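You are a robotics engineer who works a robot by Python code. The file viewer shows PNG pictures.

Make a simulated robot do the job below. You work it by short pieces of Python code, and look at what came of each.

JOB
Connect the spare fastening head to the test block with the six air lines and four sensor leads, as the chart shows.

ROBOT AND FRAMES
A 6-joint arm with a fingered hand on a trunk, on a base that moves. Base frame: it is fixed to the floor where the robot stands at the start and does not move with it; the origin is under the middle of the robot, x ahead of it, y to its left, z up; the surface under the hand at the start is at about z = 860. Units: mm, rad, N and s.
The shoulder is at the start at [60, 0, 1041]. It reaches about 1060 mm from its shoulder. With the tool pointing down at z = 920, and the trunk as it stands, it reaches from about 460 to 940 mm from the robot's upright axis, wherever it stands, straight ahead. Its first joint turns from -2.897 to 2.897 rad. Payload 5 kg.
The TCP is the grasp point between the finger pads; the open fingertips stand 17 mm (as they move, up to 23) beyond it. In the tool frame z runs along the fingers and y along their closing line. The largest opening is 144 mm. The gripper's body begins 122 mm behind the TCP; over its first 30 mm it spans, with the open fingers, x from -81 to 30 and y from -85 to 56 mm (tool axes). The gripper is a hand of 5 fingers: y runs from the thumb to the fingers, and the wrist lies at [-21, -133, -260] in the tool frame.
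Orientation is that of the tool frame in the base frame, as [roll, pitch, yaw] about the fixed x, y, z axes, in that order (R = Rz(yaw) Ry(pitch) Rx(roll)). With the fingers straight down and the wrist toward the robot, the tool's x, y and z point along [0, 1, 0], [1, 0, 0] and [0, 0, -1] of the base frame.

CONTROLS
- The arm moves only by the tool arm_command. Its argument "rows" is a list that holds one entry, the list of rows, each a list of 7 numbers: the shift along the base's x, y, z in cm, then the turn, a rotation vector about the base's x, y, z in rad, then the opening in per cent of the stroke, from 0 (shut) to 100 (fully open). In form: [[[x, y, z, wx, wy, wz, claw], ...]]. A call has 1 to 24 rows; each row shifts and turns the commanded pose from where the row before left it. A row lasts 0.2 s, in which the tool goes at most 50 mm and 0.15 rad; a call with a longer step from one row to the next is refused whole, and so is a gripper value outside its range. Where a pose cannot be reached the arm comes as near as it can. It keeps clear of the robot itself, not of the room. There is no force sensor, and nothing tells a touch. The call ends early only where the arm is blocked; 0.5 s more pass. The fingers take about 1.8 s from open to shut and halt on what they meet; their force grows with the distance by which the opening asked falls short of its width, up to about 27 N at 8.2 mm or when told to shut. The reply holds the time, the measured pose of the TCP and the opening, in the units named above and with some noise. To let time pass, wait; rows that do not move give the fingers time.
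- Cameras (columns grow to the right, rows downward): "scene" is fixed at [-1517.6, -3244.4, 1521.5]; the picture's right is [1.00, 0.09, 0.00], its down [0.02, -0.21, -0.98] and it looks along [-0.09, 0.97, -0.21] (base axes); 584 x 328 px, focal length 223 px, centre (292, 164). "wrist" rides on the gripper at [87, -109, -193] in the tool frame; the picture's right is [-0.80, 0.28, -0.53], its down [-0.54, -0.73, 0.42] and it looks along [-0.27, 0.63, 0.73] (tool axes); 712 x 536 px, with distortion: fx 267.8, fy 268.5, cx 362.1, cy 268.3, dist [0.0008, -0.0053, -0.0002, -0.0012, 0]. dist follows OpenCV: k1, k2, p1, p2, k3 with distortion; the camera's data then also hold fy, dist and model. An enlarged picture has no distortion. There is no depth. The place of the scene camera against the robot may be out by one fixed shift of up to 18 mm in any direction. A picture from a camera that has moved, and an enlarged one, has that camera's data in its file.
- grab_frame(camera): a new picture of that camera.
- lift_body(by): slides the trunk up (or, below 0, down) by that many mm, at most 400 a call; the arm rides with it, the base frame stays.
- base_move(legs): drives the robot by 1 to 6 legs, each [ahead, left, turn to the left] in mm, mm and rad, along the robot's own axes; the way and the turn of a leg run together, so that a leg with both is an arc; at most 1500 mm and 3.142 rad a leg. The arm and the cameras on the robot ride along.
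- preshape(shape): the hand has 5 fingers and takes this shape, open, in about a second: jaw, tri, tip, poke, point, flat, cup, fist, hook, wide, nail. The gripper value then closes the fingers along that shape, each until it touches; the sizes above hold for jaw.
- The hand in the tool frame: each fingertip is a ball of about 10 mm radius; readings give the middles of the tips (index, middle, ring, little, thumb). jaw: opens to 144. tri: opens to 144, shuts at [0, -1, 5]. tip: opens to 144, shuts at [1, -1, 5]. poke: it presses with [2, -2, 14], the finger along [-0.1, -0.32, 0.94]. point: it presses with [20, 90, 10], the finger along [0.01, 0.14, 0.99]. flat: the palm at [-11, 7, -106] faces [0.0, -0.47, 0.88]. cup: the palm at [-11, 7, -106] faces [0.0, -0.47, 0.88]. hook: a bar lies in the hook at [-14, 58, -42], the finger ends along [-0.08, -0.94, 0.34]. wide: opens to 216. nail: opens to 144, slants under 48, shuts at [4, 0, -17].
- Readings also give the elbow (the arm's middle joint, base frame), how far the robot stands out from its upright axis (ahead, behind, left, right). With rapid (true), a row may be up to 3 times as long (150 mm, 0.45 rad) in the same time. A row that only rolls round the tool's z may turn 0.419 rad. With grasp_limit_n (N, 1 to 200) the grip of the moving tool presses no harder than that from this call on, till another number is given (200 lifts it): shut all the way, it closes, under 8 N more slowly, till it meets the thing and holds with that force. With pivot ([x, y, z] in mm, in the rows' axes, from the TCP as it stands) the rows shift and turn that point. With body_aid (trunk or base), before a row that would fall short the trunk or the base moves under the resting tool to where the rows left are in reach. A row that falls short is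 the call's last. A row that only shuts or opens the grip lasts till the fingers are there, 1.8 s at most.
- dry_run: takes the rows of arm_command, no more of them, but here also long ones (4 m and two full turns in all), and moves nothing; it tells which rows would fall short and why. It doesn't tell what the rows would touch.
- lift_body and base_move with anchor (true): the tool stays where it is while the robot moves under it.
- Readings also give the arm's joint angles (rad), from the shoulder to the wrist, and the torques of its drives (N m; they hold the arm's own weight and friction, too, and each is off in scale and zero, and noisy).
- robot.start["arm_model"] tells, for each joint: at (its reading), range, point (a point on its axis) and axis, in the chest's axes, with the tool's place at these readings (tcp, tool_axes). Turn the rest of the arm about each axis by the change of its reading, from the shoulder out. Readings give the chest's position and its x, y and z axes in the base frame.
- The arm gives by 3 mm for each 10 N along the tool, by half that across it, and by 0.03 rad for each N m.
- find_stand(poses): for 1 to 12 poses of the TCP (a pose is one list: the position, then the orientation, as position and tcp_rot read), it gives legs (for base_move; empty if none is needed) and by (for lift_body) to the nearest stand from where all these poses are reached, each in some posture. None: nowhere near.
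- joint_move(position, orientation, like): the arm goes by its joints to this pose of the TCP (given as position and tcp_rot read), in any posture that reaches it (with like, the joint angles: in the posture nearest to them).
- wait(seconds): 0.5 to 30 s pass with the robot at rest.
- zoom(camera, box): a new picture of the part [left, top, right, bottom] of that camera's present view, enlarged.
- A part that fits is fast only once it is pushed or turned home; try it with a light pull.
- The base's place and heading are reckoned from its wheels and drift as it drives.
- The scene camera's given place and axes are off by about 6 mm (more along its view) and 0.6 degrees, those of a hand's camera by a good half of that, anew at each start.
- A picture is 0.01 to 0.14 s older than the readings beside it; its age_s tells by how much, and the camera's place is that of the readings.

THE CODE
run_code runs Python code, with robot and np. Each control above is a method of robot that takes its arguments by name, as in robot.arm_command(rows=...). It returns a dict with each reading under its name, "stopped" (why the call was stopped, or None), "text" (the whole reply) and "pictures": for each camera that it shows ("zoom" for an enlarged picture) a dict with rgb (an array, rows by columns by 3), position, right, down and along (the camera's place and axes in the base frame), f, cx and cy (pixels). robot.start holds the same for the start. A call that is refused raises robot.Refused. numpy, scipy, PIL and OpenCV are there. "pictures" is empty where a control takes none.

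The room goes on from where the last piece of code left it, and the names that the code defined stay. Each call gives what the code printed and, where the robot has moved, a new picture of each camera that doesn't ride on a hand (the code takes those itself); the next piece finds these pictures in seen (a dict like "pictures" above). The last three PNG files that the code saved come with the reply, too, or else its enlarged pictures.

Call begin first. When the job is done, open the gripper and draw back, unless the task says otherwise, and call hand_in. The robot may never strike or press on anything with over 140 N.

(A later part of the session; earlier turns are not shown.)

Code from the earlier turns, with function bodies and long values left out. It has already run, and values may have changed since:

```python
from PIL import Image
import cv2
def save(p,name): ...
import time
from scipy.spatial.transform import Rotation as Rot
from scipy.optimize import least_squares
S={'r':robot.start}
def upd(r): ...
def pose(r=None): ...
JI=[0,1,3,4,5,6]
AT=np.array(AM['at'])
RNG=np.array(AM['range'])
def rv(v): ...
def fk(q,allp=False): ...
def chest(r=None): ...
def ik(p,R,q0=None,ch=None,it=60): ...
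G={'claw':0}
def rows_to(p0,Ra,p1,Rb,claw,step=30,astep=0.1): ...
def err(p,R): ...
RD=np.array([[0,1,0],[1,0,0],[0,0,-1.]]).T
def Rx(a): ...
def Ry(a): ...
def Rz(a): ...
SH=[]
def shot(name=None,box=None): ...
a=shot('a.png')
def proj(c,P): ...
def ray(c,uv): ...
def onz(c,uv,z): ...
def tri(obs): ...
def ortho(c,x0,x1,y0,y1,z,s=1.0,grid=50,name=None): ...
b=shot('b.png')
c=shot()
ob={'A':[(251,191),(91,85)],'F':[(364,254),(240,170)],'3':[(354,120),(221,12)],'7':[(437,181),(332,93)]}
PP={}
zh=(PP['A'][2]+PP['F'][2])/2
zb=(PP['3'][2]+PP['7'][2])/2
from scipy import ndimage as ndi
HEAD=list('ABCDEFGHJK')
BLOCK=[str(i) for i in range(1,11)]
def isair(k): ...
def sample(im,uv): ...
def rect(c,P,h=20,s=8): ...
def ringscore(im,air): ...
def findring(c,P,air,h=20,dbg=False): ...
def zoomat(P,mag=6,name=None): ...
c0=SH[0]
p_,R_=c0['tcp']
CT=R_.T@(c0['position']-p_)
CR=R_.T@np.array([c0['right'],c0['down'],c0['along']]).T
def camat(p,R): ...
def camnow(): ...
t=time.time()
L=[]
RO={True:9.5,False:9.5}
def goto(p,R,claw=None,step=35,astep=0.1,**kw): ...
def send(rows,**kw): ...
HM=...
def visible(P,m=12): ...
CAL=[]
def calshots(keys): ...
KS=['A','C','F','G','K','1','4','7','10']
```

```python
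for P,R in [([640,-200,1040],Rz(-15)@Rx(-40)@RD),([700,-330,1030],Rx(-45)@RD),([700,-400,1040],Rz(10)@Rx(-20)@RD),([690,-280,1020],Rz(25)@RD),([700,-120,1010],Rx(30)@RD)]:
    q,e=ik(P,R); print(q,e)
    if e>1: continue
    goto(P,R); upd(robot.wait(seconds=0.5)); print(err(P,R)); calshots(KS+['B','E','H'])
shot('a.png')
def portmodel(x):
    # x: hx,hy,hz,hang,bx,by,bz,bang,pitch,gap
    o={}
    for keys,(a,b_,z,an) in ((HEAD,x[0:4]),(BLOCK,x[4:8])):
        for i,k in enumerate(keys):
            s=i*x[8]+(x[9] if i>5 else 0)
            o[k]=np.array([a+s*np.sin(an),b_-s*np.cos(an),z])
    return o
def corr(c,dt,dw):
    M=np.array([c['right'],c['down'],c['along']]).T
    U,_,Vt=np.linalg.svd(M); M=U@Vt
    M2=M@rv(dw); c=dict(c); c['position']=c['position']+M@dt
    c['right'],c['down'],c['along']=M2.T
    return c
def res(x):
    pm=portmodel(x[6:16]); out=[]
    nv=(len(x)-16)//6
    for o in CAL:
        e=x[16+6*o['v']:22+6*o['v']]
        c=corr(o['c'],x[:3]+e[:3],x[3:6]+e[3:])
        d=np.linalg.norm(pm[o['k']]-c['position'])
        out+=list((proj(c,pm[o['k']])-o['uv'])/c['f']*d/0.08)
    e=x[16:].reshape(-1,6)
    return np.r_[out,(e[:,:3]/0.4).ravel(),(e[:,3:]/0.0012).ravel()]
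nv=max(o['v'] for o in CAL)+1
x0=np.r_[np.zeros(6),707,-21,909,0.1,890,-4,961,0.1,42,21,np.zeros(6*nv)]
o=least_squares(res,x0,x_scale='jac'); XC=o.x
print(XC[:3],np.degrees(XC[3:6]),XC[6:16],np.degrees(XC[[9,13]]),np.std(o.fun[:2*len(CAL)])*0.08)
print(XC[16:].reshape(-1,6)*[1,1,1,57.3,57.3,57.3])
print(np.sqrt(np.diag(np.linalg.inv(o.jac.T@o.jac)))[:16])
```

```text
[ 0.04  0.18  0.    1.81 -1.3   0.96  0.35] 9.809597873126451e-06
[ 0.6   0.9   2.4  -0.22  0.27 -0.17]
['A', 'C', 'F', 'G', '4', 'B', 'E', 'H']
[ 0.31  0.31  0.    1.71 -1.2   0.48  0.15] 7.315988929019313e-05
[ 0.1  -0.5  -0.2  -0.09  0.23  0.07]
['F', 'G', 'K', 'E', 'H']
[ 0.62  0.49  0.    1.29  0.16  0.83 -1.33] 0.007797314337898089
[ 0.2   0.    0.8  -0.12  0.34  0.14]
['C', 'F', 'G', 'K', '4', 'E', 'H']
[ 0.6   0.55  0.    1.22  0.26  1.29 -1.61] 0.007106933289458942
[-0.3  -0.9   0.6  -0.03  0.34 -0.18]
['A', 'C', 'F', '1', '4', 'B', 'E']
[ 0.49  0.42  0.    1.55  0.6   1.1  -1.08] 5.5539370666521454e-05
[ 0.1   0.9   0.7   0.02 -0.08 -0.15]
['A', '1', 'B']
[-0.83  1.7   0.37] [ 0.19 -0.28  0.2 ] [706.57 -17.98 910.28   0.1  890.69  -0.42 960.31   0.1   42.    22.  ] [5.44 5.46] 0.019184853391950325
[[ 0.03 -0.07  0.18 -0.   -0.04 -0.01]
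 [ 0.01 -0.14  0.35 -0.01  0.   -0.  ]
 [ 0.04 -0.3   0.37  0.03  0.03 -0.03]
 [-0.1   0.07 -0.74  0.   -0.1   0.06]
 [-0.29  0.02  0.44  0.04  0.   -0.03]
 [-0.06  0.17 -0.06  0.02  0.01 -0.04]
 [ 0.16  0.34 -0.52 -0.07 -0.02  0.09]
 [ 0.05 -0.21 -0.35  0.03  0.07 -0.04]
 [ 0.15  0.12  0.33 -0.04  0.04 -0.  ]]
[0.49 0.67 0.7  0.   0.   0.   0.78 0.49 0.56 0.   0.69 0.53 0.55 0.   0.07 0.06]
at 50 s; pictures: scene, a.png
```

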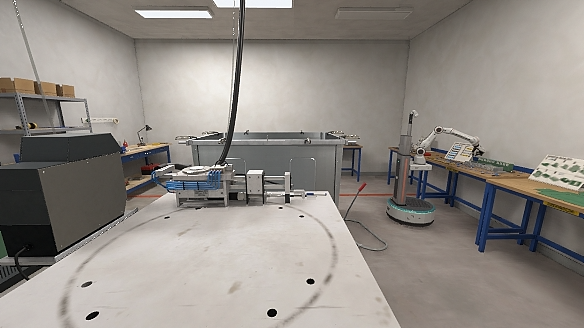

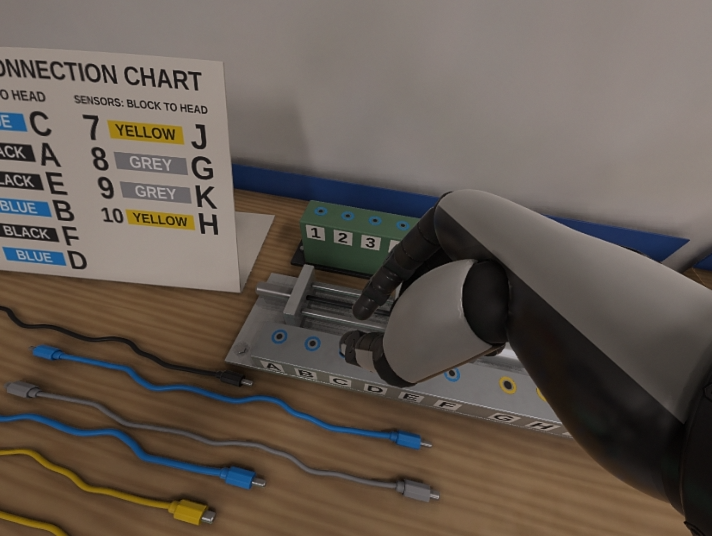

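```python
DT,DW=XC[:3].copy(),XC[3:6].copy(); PM=XC[6:16].copy(); PP=portmodel(PM)
cts=[];crs=[]
seenv=set()
for o_ in CAL:
    if o_['v'] in seenv: continue
    seenv.add(o_['v']); c_=corr(o_['c'],DT,DW); p_,R_=c_['tcp']
    cts.append(R_.T@(c_['position']-p_)); crs.append(R_.T@np.array([c_['right'],c_['down'],c_['along']]).T)
print(np.array(cts)); CT=np.mean(cts,0); CR=Rot.from_matrix(crs).mean().as_matrix()
print(np.degrees((Rot.from_matrix(crs)*Rot.from_matrix(CR).inv()).as_rotvec()))
def shot(name=None,box=None):
    if box is None:
        g=robot.grab_frame(camera='wrist'); p=g['pictures']['wrist']
    else:
        g=robot.zoom(camera='wrist',box=[int(round(b)) for b in box]); p=g['pictures']['zoom']
    p=corr(dict(p),DT,DW); p['tcp']=pose(); p['q']=list(S['r']['joint angles']); p['tips']=S['r']['fingertips']
    M=np.array([p['right'],p['down'],p['along']]).T
    Rt=M@CR.T; p['tool']=(p['position']-Rt@CT,Rt)
    SH.append(p); p['id']=len(SH)-1
    if name: save(p,name)
    return p
d=shot(); a2=corr(a,DT,DW)
print('chart TR',tri([(d,(224,62)),(a2,(349,138))]),'BR',tri([(d,(240,292)),(a2,(289,254))]))
L=[]
for uv in [(412,440),(420,490),(193,513),(240,477)]:
    P=onz(d,uv,867); z=zoomat(P,6); L.append(ortho(z,P[0]-20,P[0]+20,P[1]-35,P[1]+35,867,8,grid=10))
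Image.fromarray(np.vstack([np.hstack([l[:319,:559] for l in L[:2]]),np.hstack([l[:319,:559] for l in L[2:]])])).save('a.png')
sc=seen['scene']; uv=proj(sc,pose()[0]+[-50,-50,70]); print(uv)
r=robot.zoom(camera='scene',box=[int(uv[0]-22),int(uv[1]-12),int(uv[0]+22),int(uv[1]+12)]); save(r['pictures']['zoom'],'b.png')
```

```text
[[  86.54 -109.89 -192.28]
 [  86.98 -111.09 -190.91]
 [  87.26 -111.45 -192.23]
 [  87.3  -108.65 -192.6 ]
 [  87.34 -110.66 -191.8 ]
 [  86.92 -110.59 -192.32]
 [  87.34 -109.81 -191.57]
 [  87.5  -110.93 -191.28]
 [  88.3  -110.   -192.94]]
[[ 0.07 -0.02  0.01]
 [ 0.04  0.12 -0.05]
 [-0.02  0.08 -0.03]
 [ 0.02 -0.21 -0.11]
 [-0.    0.11  0.07]
 [-0.09 -0.    0.21]
 [-0.09 -0.01 -0.07]
 [-0.03  0.01 -0.02]
 [ 0.1  -0.07 -0.02]]
chart TR (array([ 917.95,  122.3 , 1125.94]), [0.5780665610786344, 0.5780665610785395]) BR (array([769.68,  90.1 , 869.13]), [0.004934634047145276, 0.004934634046981467])
[478.37 150.39]
at 50 s; pictures: a.png, b.png
```

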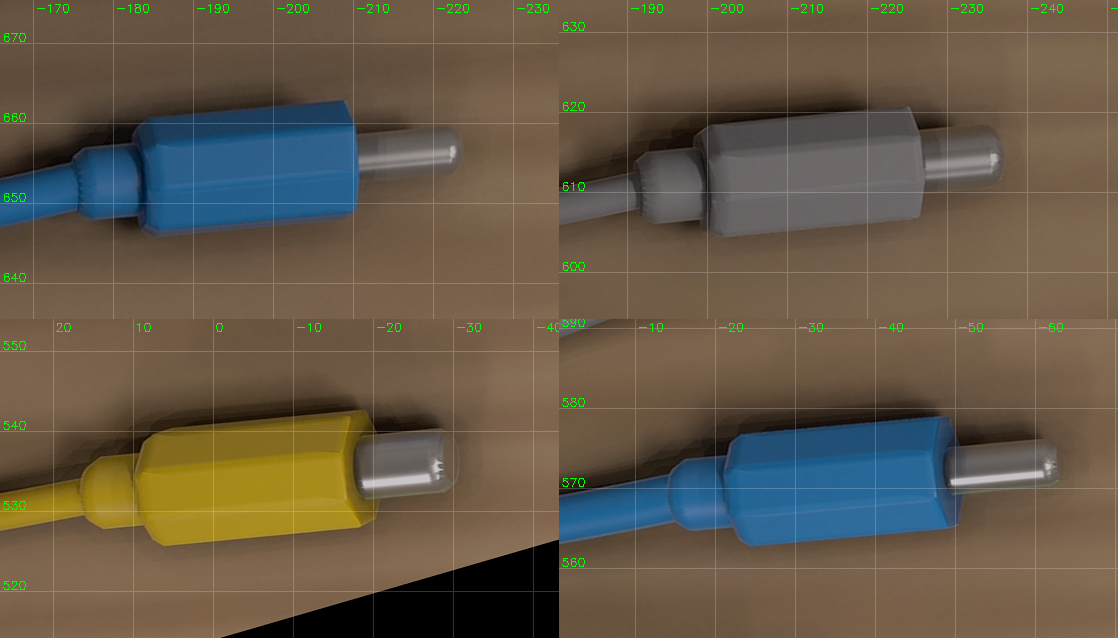

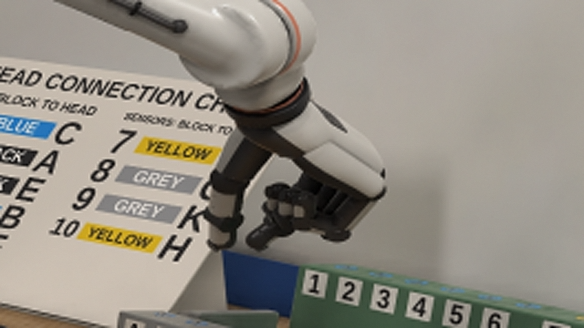

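```python
goto([600,-100,1050],RD); 
def claw(c,n=1,**kw):
    G['claw']=c
    return send([[0,0,0,0,0,0,c]]*n,**kw)
L=[]
for sh in ['tip','nail']:
    upd(robot.preshape(shape=sh))
    for c_ in [22,9]:
        claw(c_); upd(robot.wait(seconds=0.5)); print(sh,S['r']['width'],S['r']['fingertips'])
        z=shot(None,[290,275,450,395]); im=z['rgb'].copy(); im=(255*(im/255.)**0.6).astype(np.uint8)
        p,R=z['tool']
        for t_ in (S['r']['fingertips'][0],S['r']['fingertips'][4]):
            P=p+R@np.array(t_); uv=proj(z,P); cv2.circle(im,(int(uv[0]),int(uv[1])),int(10*z['f']/((P-z['position'])@z['along'])),(255,0,0),1)
        L.append(im)
Image.fromarray(np.vstack([np.hstack(L[:2]),np.hstack(L[2:])])).save('a.png')
upd(robot.preshape(shape='tip')); claw(20);
print(err(*G['cmd']))
```

```text
tip 33.2 [[-0.2, 24.6, 5.1], [-11.8, -4.7, -67.4], [-35.6, -10.6, -78.9], [-52.2, -12.1, -87.2], [0.1, -27.0, 4.2]]
tip 14.0 [[0.8, 16.1, 5.0], [-11.8, -4.7, -67.4], [-35.1, -9.8, -77.9], [-50.7, -11.1, -88.1], [0.0, -17.8, 3.4]]
nail 28.6 [[3.0, 26.5, -15.4], [-11.8, -4.7, -67.4], [-35.1, -9.8, -77.9], [-50.7, -11.1, -88.1], [2.6, -27.3, -17.8]]
nail 13.1 [[3.7, 16.7, -16.2], [-11.9, -5.3, -66.3], [-35.1, -9.5, -77.8], [-50.4, -11.0, -88.0], [3.1, -17.1, -17.7]]
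[-1.    0.3   0.6  -0.06 -0.09  0.13]
at 67 s; pictures: scene, a.png
```

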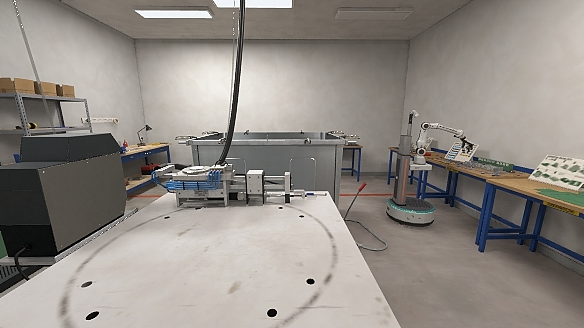

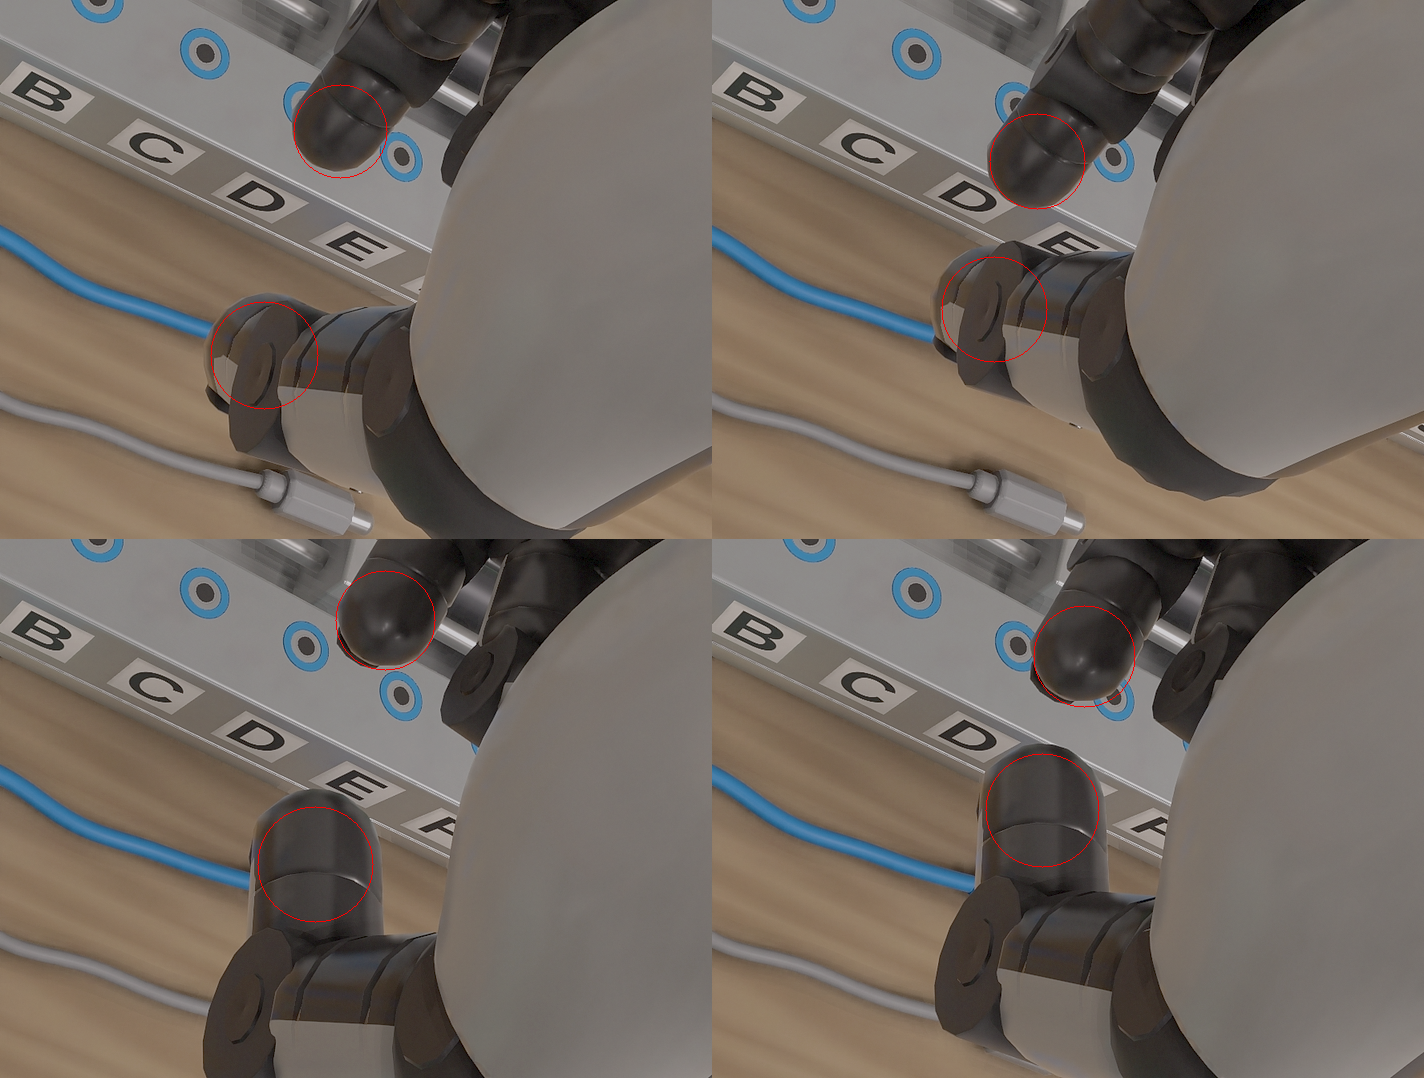

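```python
HS=np.array([[0,22,5,9.5],[0,-22,4,11],[8,45,-35,12],[12,45,-85,14],[0,-38,-25,14],[5,-55,-80,22],[-12,35,-52,12],[-36,33,-60,12],[-62,25,-68,12],[-65,30,-105,16],[-25,10,-130,42],[-20,-40,-175,50],[87,-109,-193,30],[-21,-133,-260,60]],float)
HN=['idx','thumb','idxmid','idxmcp','thIP','thbase','midPIP','ringPIP','litPIP','litMCP','palm','palm2','cam','flange','J6','J6b','fore','elbow']
def boxd(P,lo,hi):
    d=np.maximum(np.maximum(np.array(lo)-P,P-np.array(hi)),0); return np.linalg.norm(d,axis=-1)
def obst(P):
    an=PM[3]; u=np.array([np.sin(an),-np.cos(an),0]); v=np.array([np.cos(an),np.sin(an),0])
    D=P-np.array([PM[0],PM[1],0]); Q=np.stack([D@u,D@v,P[:,2]],-1)
    o={'table':boxd(Q,[-700,-290,800],[660,370,860]),'head':np.minimum(boxd(Q,[-25,-25,860],[425,25,910]),boxd(Q,[-50,25,860],[400,125,930])),
       'block':boxd(Q,[-25,160,860],[425,210,960]),'wall':np.minimum(390-Q[:,1],boxd(Q,[-700,345,860],[660,390,920]))}
    b0=np.array([PM[0],PM[1],0])+(CH0-CHREF)@np.array([[1,0,0],[0,1,0],[0,0,1.]]).T
    cu=np.array([-0.205,0.979,0]); cv=np.array([0.979,0.205,0]); D=P-b0; a,bb,z=D@cu,D@cv,P[:,2]
    front=-(bb*0.862-(z-865)*0.507)
    dd=np.maximum(np.maximum(front,z-1128),0); da=np.maximum(np.maximum(-a,a-425),0)
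    o['chart']=np.hypot(dd,da)
    return o
CH0=np.array([768,90,0.]); CHREF=np.array([PM[0],PM[1],0])
def clear(p,R,q):
    c,Rc=chest(); _,_,pts,_=fk(q,True); W=(Rc@pts.T).T+c
    P=np.vstack([p+HS[:,:3]@R.T,W[5],W[6],(W[4]+W[5])/2,W[3]]); rad=np.r_[HS[:,3],70,60,60,70]
    o=obst(P); best=[]
    for k,d in o.items():
        d=d-rad; i=d[2:].argmin()+2; best.append((round(float(d[i]),0),k,HN[i]))
    return sorted(best)
def plan(wps,q0=None,start=None,verbose=True):
    p0,Ra=start or G.get('cmd') or pose(); q=np.array(S['r']['joint angles'] if q0 is None else q0); ok=True
    for p1,Rb in wps:
        p1=np.array(p1,float); w=Rot.from_matrix(Rb@Ra.T).as_rotvec(); n=int(max(1,np.linalg.norm(p1-p0)/25,np.linalg.norm(w)/0.07))
        me=0;mj=0;mc=(1e9,);m6=9;ml=9
        for i in range(1,n+1):
            p=p0+(p1-p0)*i/n; R=rv(w*i/n)@Ra; q2,e=ik(p,R,q); me=max(me,e); mj=max(mj,np.abs(q2-q).max()); q=q2
            mc=min(mc,clear(p,R,q)[0]); m6=min(m6,abs(q[5])); ml=min(ml,np.minimum(q-RNG[:,0],RNG[:,1]-q)[JI].min())
        if verbose: print('wp',p1,'q',q,'err %.1f jump %.2f |j6| %.2f lim %.2f'%(me,mj,m6,ml),mc)
        if me>1 or mj>0.45 or mc[0]<0: ok=False
        p0,Ra=p1,Rb
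    return ok,q
def Rpick(psi,a=35): return Rz(psi-90)@Rx(a)@RD   # psi: pin heading in degrees
def Rins(yaw,a=35): return Rz(yaw)@Rx(a-90)@RD
Rp=Rpick(95)
print(plan([([578,205,950],Rp),([573,250,874],Rp),([573,250,1000],Rp),([600,100,1200],Rins(0)),([746,-417,1000],Rins(0)),([746,-417,930],Rins(0))]))
for nm,P,R in [('10',PP['10']+[0,0,20],Rins(15)),('1',PP['1']+[0,0,20],Rins(15)),('1',PP['1']+[0,0,20],Rins(35)),('A',PP['A']+[0,0,20],Rins(5)),('A',PP['A']+[0,0,20],Rins(25)),('3',PP['3']+[0,0,20],Rins(15))]:
    q,e=ik(P,R,AT); print(nm,q,e,clear(P,R,q)[:3])
```

```text
wp [578. 205. 950.] q [-0.07  0.07  0.    2.22  1.21  0.58 -1.1 ] err 0.0 jump 0.14 |j6| 0.58 lim 0.35 (96.0, 'table', 'thIP')
wp [573. 250. 874.] q [-0.18  0.23  0.    2.26  1.72  0.5  -1.52] err 0.0 jump 0.18 |j6| 0.50 lim 0.31 (20.0, 'table', 'thIP')
wp [ 573.  250. 1000.] q [-0.18 -0.01  0.    2.16  1.    0.53 -0.75] err 0.0 jump 0.17 |j6| 0.48 lim 0.32 (46.0, 'table', 'thIP')
wp [ 600.  100. 1200.] q [-0.64  0.15  0.    1.56 -1.62  1.7  -0.04] err 0.0 jump 0.23 |j6| 0.51 lim 0.43 (157.0, 'table', 'thIP')
wp [ 746. -417. 1000.] q [ 0.37  0.53  0.    1.54 -1.63  0.46  0.44] err 0.0 jump 0.07 |j6| 0.46 lim 0.74 (72.0, 'head', 'idxmid')
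wp [ 746. -417.  930.] q [ 0.37  0.62  0.    1.58 -1.94  0.48  0.77] err 0.0 jump 0.18 |j6| 0.47 lim 0.92 (2.0, 'head', 'idxmid')
(True, array([ 0.37,  0.62,  0.  ,  1.58, -1.94,  0.48,  0.77]))
10 [ 0.34  1.    0.    0.8  -0.77  0.38 -0.51] 0.00017399097202417573 [(24.0, 'block', 'thIP'), (53.0, 'head', 'thIP'), (121.0, 'table', 'thIP')]
1 [-0.24  0.77  0.    1.2  -1.51  0.85  0.25] 7.364891937532841e-05 [(-16.0, 'chart', 'palm'), (24.0, 'block', 'thIP'), (53.0, 'head', 'thIP')]
1 [-0.14  0.6   0.    1.47 -1.67  0.37  0.48] 0.0018504941754276041 [(7.0, 'chart', 'palm'), (25.0, 'block', 'thIP'), (53.0, 'head', 'thIP')]
A [-0.33  0.46  0.    1.84 -1.78  1.05  0.7 ] 0.01033864882134753 [(2.0, 'head', 'idxmid'), (67.0, 'chart', 'idxmcp'), (71.0, 'table', 'thIP')]
A [-0.24  0.3   0.    2.08 -2.13  0.69  0.99] 6.058100591048632e-05 [(2.0, 'head', 'idxmid'), (71.0, 'table', 'thIP'), (82.0, 'chart', 'idxmid')]
3 [-0.11  0.75  0.    1.23 -1.5   0.71  0.26] 0.02033670930216891 [(24.0, 'block', 'thIP'), (53.0, 'head', 'thIP'), (54.0, 'chart', 'palm2')]
at 67 s; pictures: none, as the robot has not moved
```

```python
c2=corr(c,DT,DW); b2=corr(b,DT,DW)
print('bracket',tri([(b2,(283,135)),(c2,(138,29))]),tri([(b2,(353,180)),(c2,(230,89))]))
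Rp=Rpick(95,38)
goto([578,195,960],Rp,claw=20); upd(robot.wait(seconds=0.5)); print(err(*G['cmd']))
d=shot('a.png')
P=np.array([573,250,866.]); z=zoomat(P,5,'b.png'); ortho(z,P[0]-30,P[0]+30,P[1]-45,P[1]+45,866,8,grid=10,name='c.png');
```

```text
bracket (array([817.79,  -4.25, 917.25]), [1.038480891998196, 1.0384808919979513]) (array([ 832.45, -141.04,  915.17]), [1.0970021129303933, 1.0970021129305656])
[-0.5   0.1   1.3  -0.07  0.02 -0.1 ]
at 70 s; pictures: scene, a.png, b.png, c.png
```

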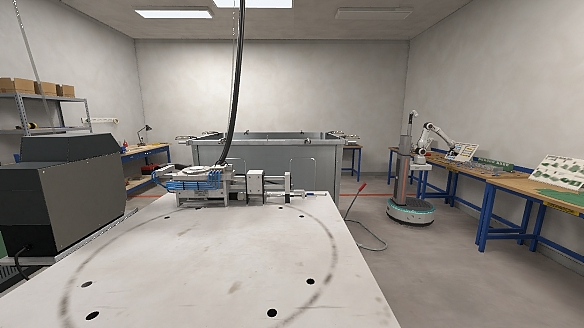

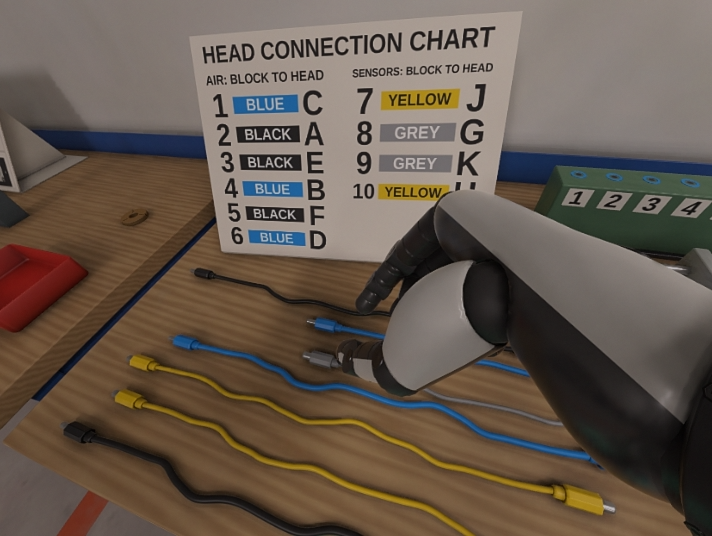

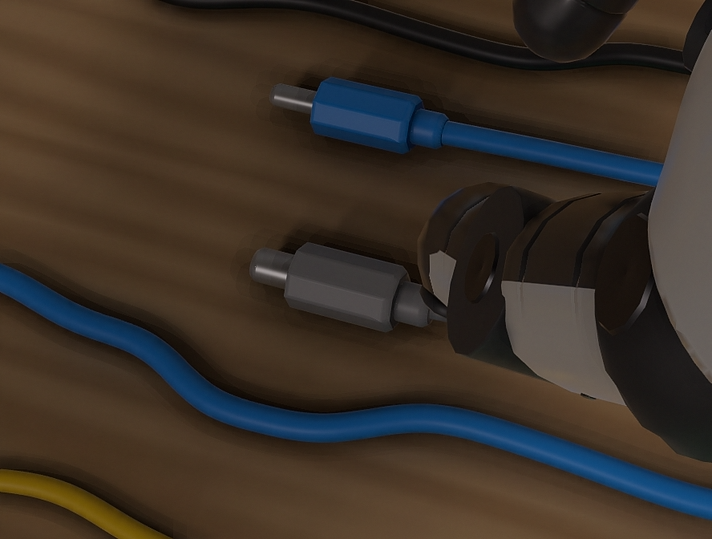

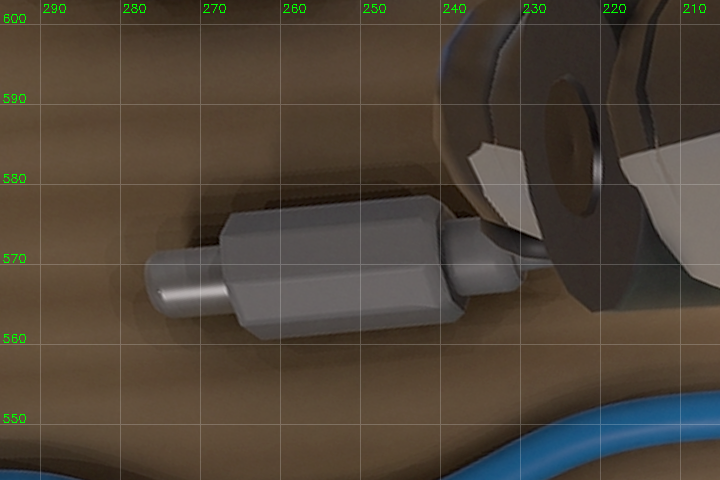

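```python
DIM={True:dict(rb=7.0,L=26.5,rp=3.0,Lp=14.0),False:dict(rb=7.0,L=26.5,rp=4.0,Lp=12.0)}
def frame(axis,roll=0,ref=(0,0,1.)):
    z=np.array(axis,float); z/=np.linalg.norm(z); y=np.array(ref,float)-z*(z@np.array(ref)); y/=np.linalg.norm(y)
    return np.array([np.cross(y,z),y,z]).T@Rz(roll)
def plug_edges(O,M,cam,D,ds=0.8):
    # returns points (plug frame), tangents, group
    e=M.T@(cam-O); rb,L,rp,Lp=D['rb'],D['L'],D['rp'],D['Lp']; ch=D.get('ch',1.0)
    V=[rb*np.array([np.cos(k*np.pi/3),np.sin(k*np.pi/3),0]) for k in range(6)]
    N=[np.array([np.cos((k+.5)*np.pi/3),np.sin((k+.5)*np.pi/3),0]) for k in range(6)]
    vis=[(e-V[k])@N[k]>0 for k in range(6)]; vq=[(e-V[k])@N[k]/np.linalg.norm(e) for k in range(6)]
    P=[];T=[];Gp=[]
    def seg(a,b,g,n):
        for t in (np.arange(n)+.5)/n: P.append(a+(b-a)*t); T.append((b-a)/np.linalg.norm(b-a)); Gp.append(g)
    Z=np.array([0,0,1.])
    for k in range(6):
        if vis[k] or vis[k-1]: seg(V[k]-0.7*Z,V[k]-(L-0.7)*Z,1 if (vis[k] and vis[k-1]) else 0,26)
        a,b=V[k],V[(k+1)%6]
        if vis[k]: seg(a+(b-a)*.1,a+(b-a)*.9,2,7)
    th=np.arctan2(e[1],e[0]); rho=np.hypot(e[0],e[1]); dth=np.arccos(min(1,rp/rho))
    z0=0.7+max(0,-e[2]/rho)*np.sqrt(rb**2-rp**2)
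    for s in (1,-1):
        v=rp*np.array([np.cos(th+s*dth),np.sin(th+s*dth),0])
        if z0<Lp-ch-1: seg(v+z0*Z,v+(Lp-ch-0.5)*Z,3,12)
    side=th if e[2]<Lp else th+np.pi
    for t in np.linspace(-0.8,0.8,9):
        a=side+t; P.append(np.array([(rp-ch)*np.cos(a),(rp-ch)*np.sin(a),Lp])); T.append(np.array([-np.sin(a),np.cos(a),0])); Gp.append(4)
    return np.array(P),np.array(T),np.array(Gp)
def prep(c):
    if 'g' not in c: c['g']=cv2.GaussianBlur((255*(c['rgb']/255.)**0.6).astype(np.float32),(0,0),0.9)
    return c['g']
def edge_search(c,uv,n,rng):
    s=np.arange(-rng-1,rng+1.01,0.5); pr=sample(prep(c),uv[:,None,:]+s[None,:,None]*n[:,None,:])
    return s[2:-2],(pr[:,4:]-pr[:,:-4])
def fitplug(cs,O,M,air,prior=None,rngs=(10,7,4,3,2),D=None,mask=None,free=()):
    cs=cs if isinstance(cs,list) else [cs]; D=dict(D or DIM[air]); O=np.array(O,float); M=M.copy()
    for rng in rngs:
        obs=[]
        for c in cs:
            P,T,Gp=plug_edges(O,M,c['position'],D); W=O+P@M.T
            uv=proj(c,W); t=proj(c,W+0.1*T@M.T)-uv; t/=np.linalg.norm(t,axis=1)[:,None]+1e-9; n=np.c_[-t[:,1],t[:,0]]
            s,g=edge_search(c,uv,n,rng)
            # average along each edge over neighbours with the same tangent
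            same=(np.linalg.norm(P[:,None]-P[None],axis=-1)<2.2)&(Gp[:,None]==Gp[None])&((n@n.T)>0.9)
            g=np.einsum('ij,jkl->ikl',same/same.sum(1)[:,None],g); m=np.linalg.norm(g,axis=-1)
            sc=np.sqrt(m)*np.exp(-0.5*(s/(rng*1.0))**2); k=sc.argmax(1)
            for _ in range(3):
                ii=np.arange(len(k)); k=np.clip(k,1,len(s)-2); k=k+np.argmax(np.stack([m[ii,k-1],m[ii,k],m[ii,k+1]],1),1)-1
            edge=(k>0)&(k<len(s)-1); k=np.clip(k,1,len(s)-2)
            a_,b_,c_=m[ii,k-1],m[ii,k],m[ii,k+1]; off=s[k]+0.25*np.clip((a_-c_)/np.minimum(a_-2*b_+c_,-1e-6),-2,2)
            w=np.clip(b_/10,0,1)*edge*(b_>2.0)*np.where(Gp==1,0.6,1)
            if mask is not None: w=w*mask(c,uv,W)
            w=w*((uv[:,0]>5)&(uv[:,0]<c['rgb'].shape[1]-5)&(uv[:,1]>5)&(uv[:,1]<c['rgb'].shape[0]-5))
            obs.append((c,P,uv+off[:,None]*n,n,w,Gp))
        def f(x,rob=True):
            O2=O+x[:3]; M2=rv(x[3:6])@M; out=[]; D2=dict(D)
            for j,kf in enumerate(free): D2[kf]=D[kf]+x[6+j]
            for c,P,q,n,w,Gp in obs:
                if free: P=plug_edges(O,M,c['position'],D2)[0] if len(plug_edges(O,M,c['position'],D2)[0])==len(P) else P
                r=((proj(c,O2+P@M2.T)-q)*n).sum(1); s_=max(0.6,rng/4)
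                out.append(w*np.sign(r)*s_*np.sqrt(np.log1p((r/s_)**2))/1.2 if rob else np.where(w>0.2,r,np.nan))
            if not rob: return np.concatenate(out)
            if prior: out.append(prior(O2,M2))
            out.append(x[:3]/20); out.append(x[3:6]/0.5); out.append(x[6:]/5)
            return np.concatenate(out)
        o=least_squares(f,np.zeros(6+len(free)),x_scale=[1,1,1,.05,.05,.05]+[1]*len(free),max_nfev=25,diff_step=None)
        r=f(o.x,False)
        O=O+o.x[:3]; M=rv(o.x[3:6])@M
        for j,kf in enumerate(free): D[kf]+=o.x[6+j]
    cov=np.linalg.inv(o.jac.T@o.jac)
    return dict(O=O,M=M,D=D,inl=int((np.abs(r)<1).sum()),n=len(r),sd=np.sqrt(np.diag(cov)),obs=obs,cost=o.cost,air=air)
def overlay(c,F,up=2,half=150,gam=0.6,pts=True,extra=None,ctr=None):
    O,M,D=F['O'],F['M'],F['D']; P,T,Gp=plug_edges(O,M,c['position'],D); uv=proj(c,O+P@M.T)
    ce=proj(c,O-5*M[:,2]) if ctr is None else proj(c,ctr); A=np.array([[up,0,up*(half-ce[0])],[0,up,up*(half-ce[1])]],float)
    im=cv2.warpAffine((255*(c['rgb']/255.)**gam).astype(np.uint8),A,(int(2*half*up),int(2*half*up)),flags=cv2.INTER_CUBIC)
    if pts:
        for u in uv:
            v=A@np.r_[u,1]; cv2.circle(im,(int(v[0]*16),int(v[1]*16)),14,(255,0,0),-1,cv2.LINE_AA,4)
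    if extra is not None:
        for u in proj(c,extra):
            v=A@np.r_[u,1]; cv2.circle(im,(int(v[0]*16),int(v[1]*16)),14,(0,255,0),-1,cv2.LINE_AA,4)
    return im
def tableprior(O,M): return np.array([(O[2]-866.1)/0.3,M[2,2]/0.02,M[2,0]/0.1])
def hd(psi): return np.array([np.cos(np.radians(psi)),np.sin(np.radians(psi)),0])
zg=z
F=fitplug(z,[568,265,866],frame(hd(95)),False,tableprior,free=('rb','rp','Lp'))
print(F['O'],F['M'][:,2],F['M'][:,0],F['D'],F['inl'],F['n'],F['sd'])
F2=fitplug(z,[610.5,281,866],frame(hd(95)),True,tableprior,free=('rb','rp','Lp'),rngs=(16,12,8,5,3,2))
print(F2['O'],F2['M'][:,2],F2['M'][:,0],F2['D'],F2['inl'],F2['n'])
Image.fromarray(np.hstack([overlay(z,F,3,110),overlay(z,F2,3,110)])).save('a.png')
```

```text
[568.35 264.56 866.1 ] [-0.1   1.    0.01] [-0.98 -0.09 -0.18] {'rb': np.float64(7.693522292064082), 'L': 26.5, 'rp': np.float64(4.0049653578235915), 'Lp': np.float64(11.036465769467856)} 132 158 [0.1  0.18 0.3  0.02 0.01 0.01 0.04 0.06 0.18]
[611.52 280.4  866.1 ] [-0.09  1.    0.  ] [-0.99 -0.09  0.06] {'rb': np.float64(8.657026840016796), 'L': 26.5, 'rp': np.float64(-0.47176233216845764), 'Lp': np.float64(14.498790770939419)} 124 125
at 70 s; pictures: a.png
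```

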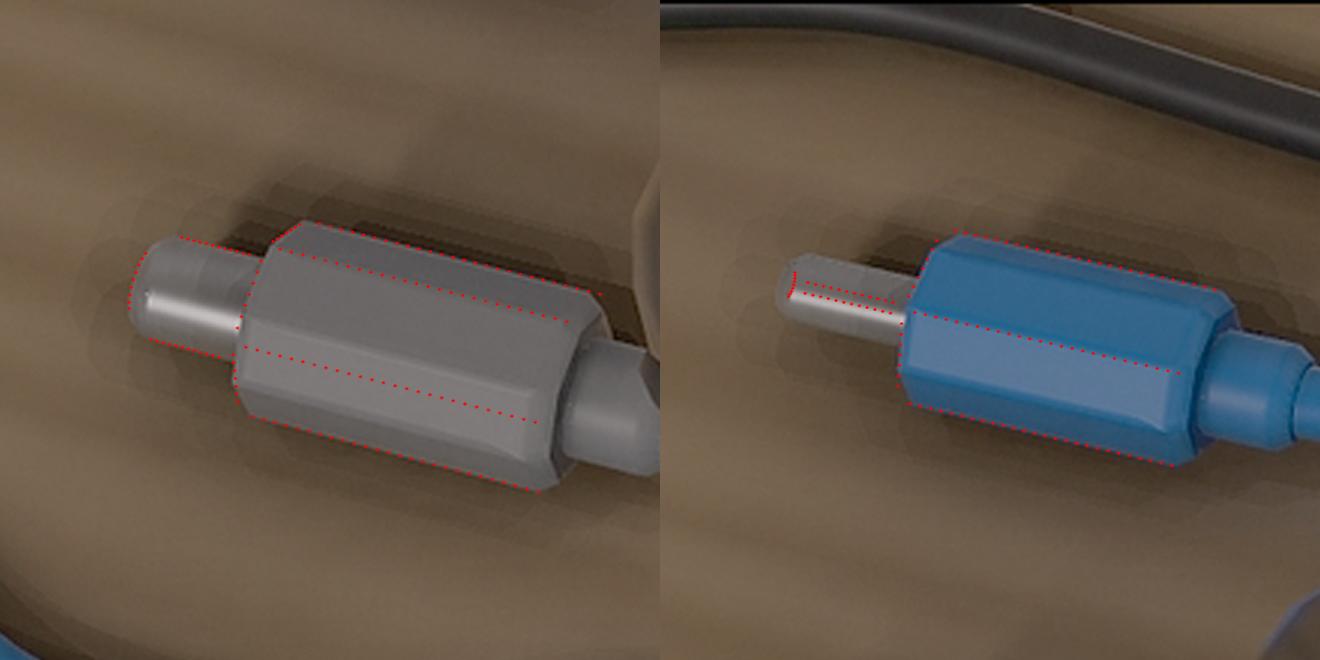

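```python
def plug_edges(O,M,cam,D,ds=0.8):
    e=M.T@(cam-O); rb,L,rp,Lp=D['rb'],D['L'],D['rp'],D['Lp']; ch=D.get('ch',1.0); NS=8; da=2*np.pi/NS
    V=[rb*np.array([np.cos((k-.5)*da),np.sin((k-.5)*da),0]) for k in range(NS)]
    N=[np.array([np.cos(k*da),np.sin(k*da),0]) for k in range(NS)]
    vis=[(e-V[k])@N[k]>0 for k in range(NS)]
    P=[];T=[];Gp=[]
    def seg(a,b,g,n):
        for t in (np.arange(n)+.5)/n: P.append(a+(b-a)*t); T.append((b-a)/np.linalg.norm(b-a)); Gp.append(g)
    Z=np.array([0,0,1.])
    for k in range(NS):
        if vis[k] or vis[k-1]: seg(V[k]-0.7*Z,V[k]-(L-0.7)*Z,1 if (vis[k] and vis[k-1]) else 0,26)
        a,b=V[k],V[(k+1)%NS]
        if vis[k]: seg(a+(b-a)*.1,a+(b-a)*.9,2,6)
    th=np.arctan2(e[1],e[0]); rho=np.hypot(e[0],e[1]); dth=np.arccos(min(1,rp/rho))
    z0=0.7+max(0,-e[2]/rho)*np.sqrt(rb**2-rp**2)
    for s in (1,-1):
        v=rp*np.array([np.cos(th+s*dth),np.sin(th+s*dth),0])
        if z0<Lp-ch-1: seg(v+z0*Z,v+(Lp-ch-0.5)*Z,3,12)
    side=th if e[2]<Lp else th+np.pi
    for t in np.linspace(-0.8,0.8,9):
        a=side+t; P.append(np.array([(rp-ch)*np.cos(a),(rp-ch)*np.sin(a),Lp])); T.append(np.array([-np.sin(a),np.cos(a),0])); Gp.append(4)
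    return np.array(P),np.array(T),np.array(Gp)
def tableprior(O,M): return np.array([(O[2]-866.7)/0.4,M[2,2]/0.02,M[2,0]/0.05])
DIM={True:dict(rb=7.3,L=25.5,rp=3.0,Lp=14.0),False:dict(rb=7.3,L=25.5,rp=4.0,Lp=11.0)}
F=fitplug(zg,[568.3,264.5,866.7],frame(hd(95)),False,tableprior,free=('rb','rp','Lp'),rngs=(6,4,3,2))
print(F['O'],F['M'][:,2],F['M'][:,0],F['D'],F['inl'],F['n'],F['sd'])
F2=fitplug(zg,[610.8,280.4,866.7],frame(hd(95)),True,tableprior,free=('rb','rp','Lp'),rngs=(5,4,3,2))
print(F2['O'],F2['M'][:,2],F2['M'][:,0],F2['D'],F2['inl'],F2['n'])
Image.fromarray(np.hstack([overlay(zg,F,3,110),overlay(zg,F2,3,110)])).save('a.png')
i0=[s['id'] for s in SH if s['f']>1500 and 'tool' in s][:4]; print(i0); L=[]
for i,O_,air in zip(i0,[(656,-210,866.7),(614,-226.5,866.7),(535.5,-19,866.7),(572,-49.5,866.7)],[True,False,False,True]):
    F3=fitplug(SH[i],O_,frame(hd(-85)),air,tableprior,free=('rb','rp','Lp'),rngs=(7,5,4,3,2)); print(F3['O'],F3['M'][:,2],F3['M'][:,0],F3['D'],F3['inl'],F3['n']); L.append(overlay(SH[i],F3,1.6,200))
Image.fromarray(np.vstack([np.hstack(L[:2]),np.hstack(L[2:])])).save('b.png')
```

```text
[568.16 264.02 866.7 ] [-0.09  1.   -0.01] [-1.   -0.09 -0.03] {'rb': np.float64(7.575168806902801), 'L': 25.5, 'rp': np.float64(3.9991362535710224), 'Lp': np.float64(11.327925460685503)} 184 187 [0.13 0.21 0.4  0.02 0.01 0.01 0.04 0.06 0.19]
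[611.2  280.23 866.7 ] [-0.09  1.   -0.  ] [-0.99 -0.09 -0.05] {'rb': np.float64(7.568230634758833), 'L': 25.5, 'rp': np.float64(2.985964491679127), 'Lp': np.float64(14.371188271660753)} 161 187
[77, 78, 79, 80]
[ 656.08 -209.15  866.7 ] [ 0.11 -0.99 -0.  ] [0.99 0.11 0.03] {'rb': np.float64(7.195275041264235), 'L': 25.5, 'rp': np.float64(2.279335330687871), 'Lp': np.float64(13.436806727720667)} 131 187
[ 613.66 -225.21  866.7 ] [ 0.09 -1.    0.  ] [1.   0.09 0.02] {'rb': np.float64(7.567590989214264), 'L': 25.5, 'rp': np.float64(4.062526067798936), 'Lp': np.float64(10.290614664770644)} 132 187
[535.46 -18.83 866.7 ] [ 0.1  -1.    0.01] [ 0.99  0.1  -0.1 ] {'rb': np.float64(7.789129674834086), 'L': 25.5, 'rp': np.float64(3.9962972212280823), 'Lp': np.float64(10.98678702579205)} 127 155
[572.14 -49.2  866.7 ] [ 0.09 -1.    0.  ] [1.   0.09 0.01] {'rb': np.float64(7.544348293481691), 'L': 25.5, 'rp': np.float64(3.014294917238769), 'Lp': np.float64(13.828088708007105)} 161 187
at 70 s; pictures: a.png, b.png
```

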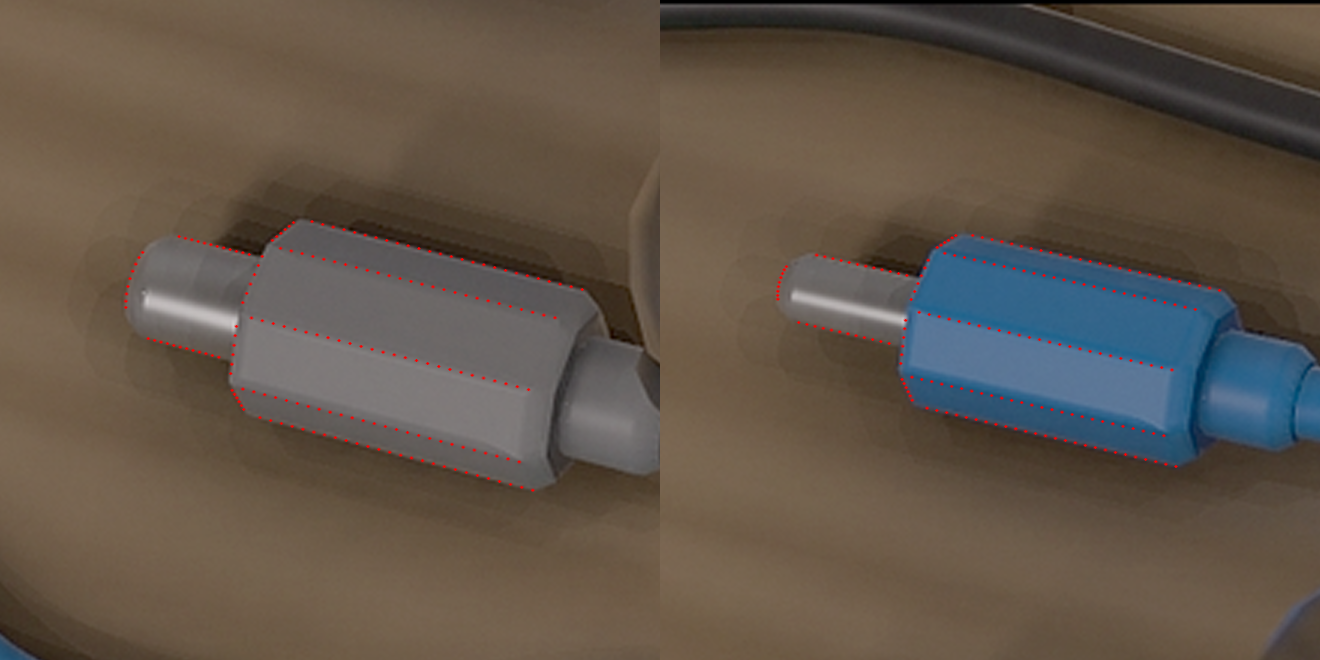

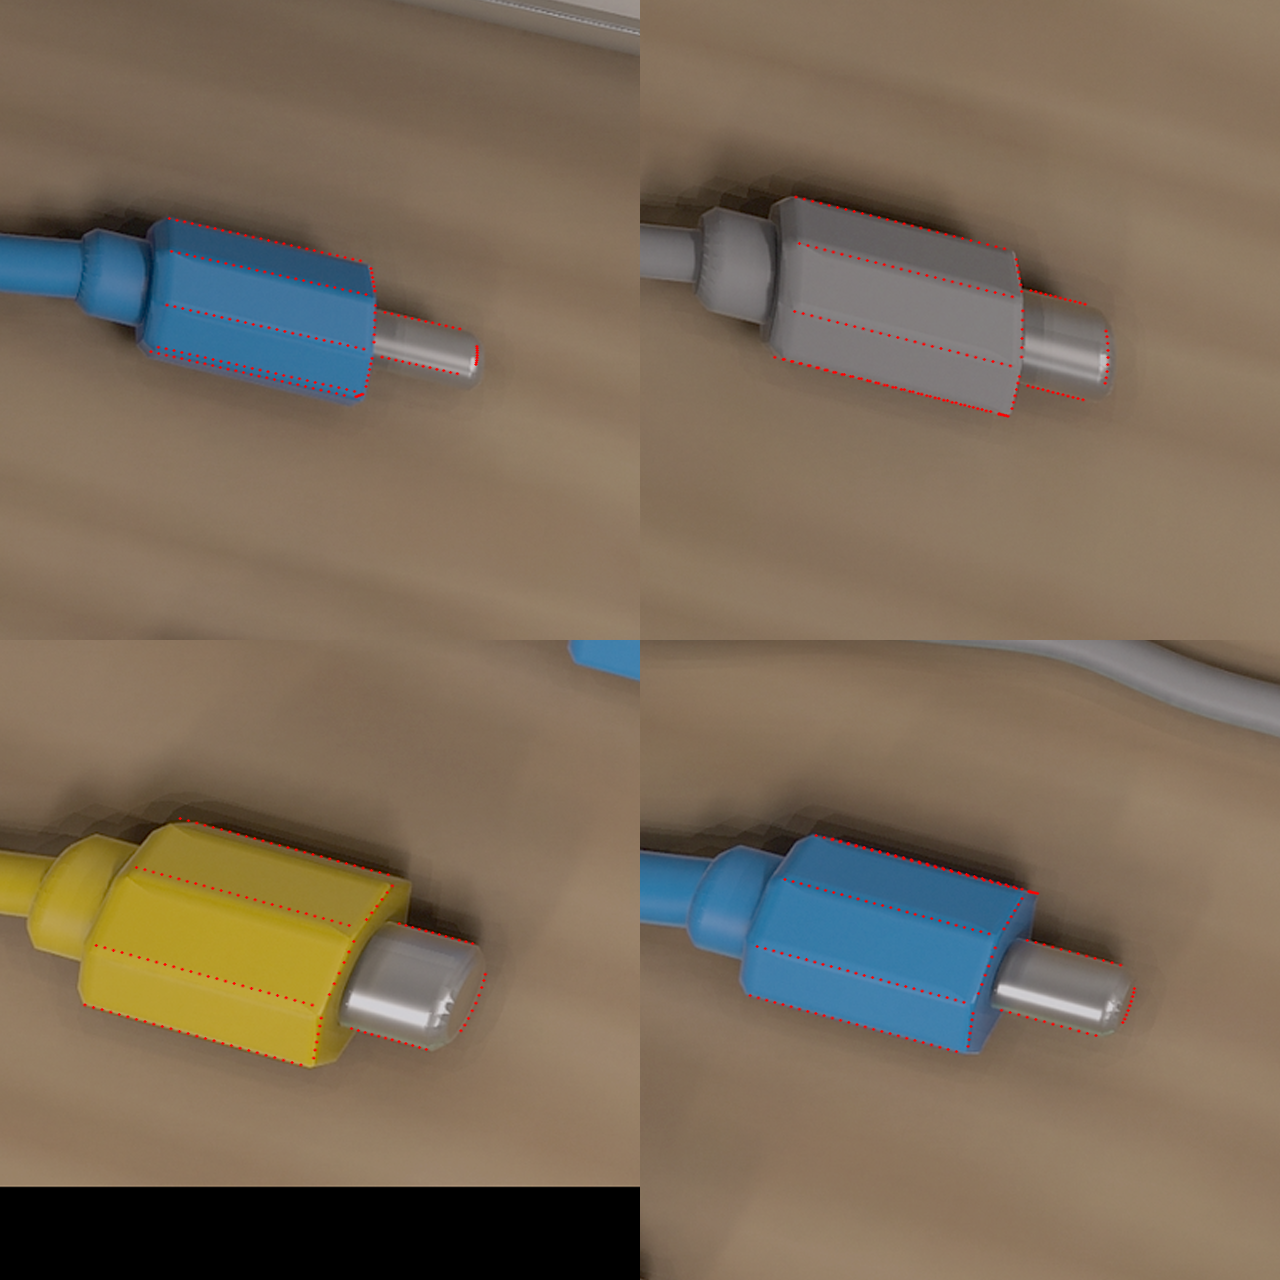

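```python
DIM={True:dict(rb=7.577,L=25.5,rp=3.0,Lp=14.0),False:dict(rb=7.577,L=25.5,rp=4.0,Lp=11.0)}
def tableprior(O,M): return np.array([(O[2]-867)/0.4,M[2,2]/0.02,M[2,0]/0.05])
F=fitplug(zg,F['O'],F['M'],False,tableprior,rngs=(4,3,2)); print(F['O'],F['M'][:,2])
GC=np.array([0.4,-0.3,4.4])
def settle(p,R,n=2,tol=0.5):
    goto(p,R,step=12)
    for i in range(n):
        upd(robot.wait(seconds=0.5)); e=err(p,R)
        if np.abs(e[:3]).max()<tol: break
        pc,Rc=G['cmd']; goto(pc-0.8*e[:3],Rc)
    return err(p,R)
ax=F['M'][:,2].copy(); ax[2]=0; ax/=np.linalg.norm(ax); psi=np.degrees(np.arctan2(ax[1],ax[0]))
Rp=Rpick(psi,38); gp=F['O']-15*ax; gp[2]=870
T=gp-Rp@GC; print(T)
claw(14)
goto(T+[0,0,40],Rp); print(settle(T+[0,0,14],Rp)); print(S['r']['width'],S['r']['fingertips'])
zoomat(gp,4,'a.png')
pc=G['cmd'][0]; goto(pc-[0,0,11],Rp,step=4); upd(robot.wait(seconds=0.5)); print(err(T,Rp),S['r']['width'],S['r']['fingertips'],S['r']['joint torques'])
zoomat(gp,4,'b.png')
def scz(P,h=14,name='s.png'):
    uv=proj(seen['scene'],P); r=robot.zoom(camera='scene',box=[int(uv[0]-h*1.78),int(uv[1]-h),int(uv[0]+h*1.78),int(uv[1]+h)]); save(r['pictures']['zoom'],name); return r['pictures']['zoom']
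scz(T+[0,-50,50],10);
```

```text
[568.05 264.04 867.01] [-0.1   1.    0.01]
[570.1  246.14 873.22]
[-0.5   0.16 -0.02 -0.13  0.01 -0.17]
18.7 [[1.2, 19.1, 5.7], [-12.6, -5.0, -66.6], [-36.5, -10.8, -77.8], [-51.5, -12.0, -87.5], [0.3, -20.7, 4.2]]
[-0.5  -0.14  4.58 -0.02  0.03 -0.22] 18.8 [[1.2, 19.1, 5.7], [-12.6, -5.0, -66.6], [-36.5, -10.8, -77.8], [-51.5, -12.0, -87.5], [1.4, -20.6, 3.5]] [-1.65, -18.4, 0.84, -11.36, 0.36, 1.01, -0.1]
at 76 s; pictures: scene, a.png, b.png, s.png
```

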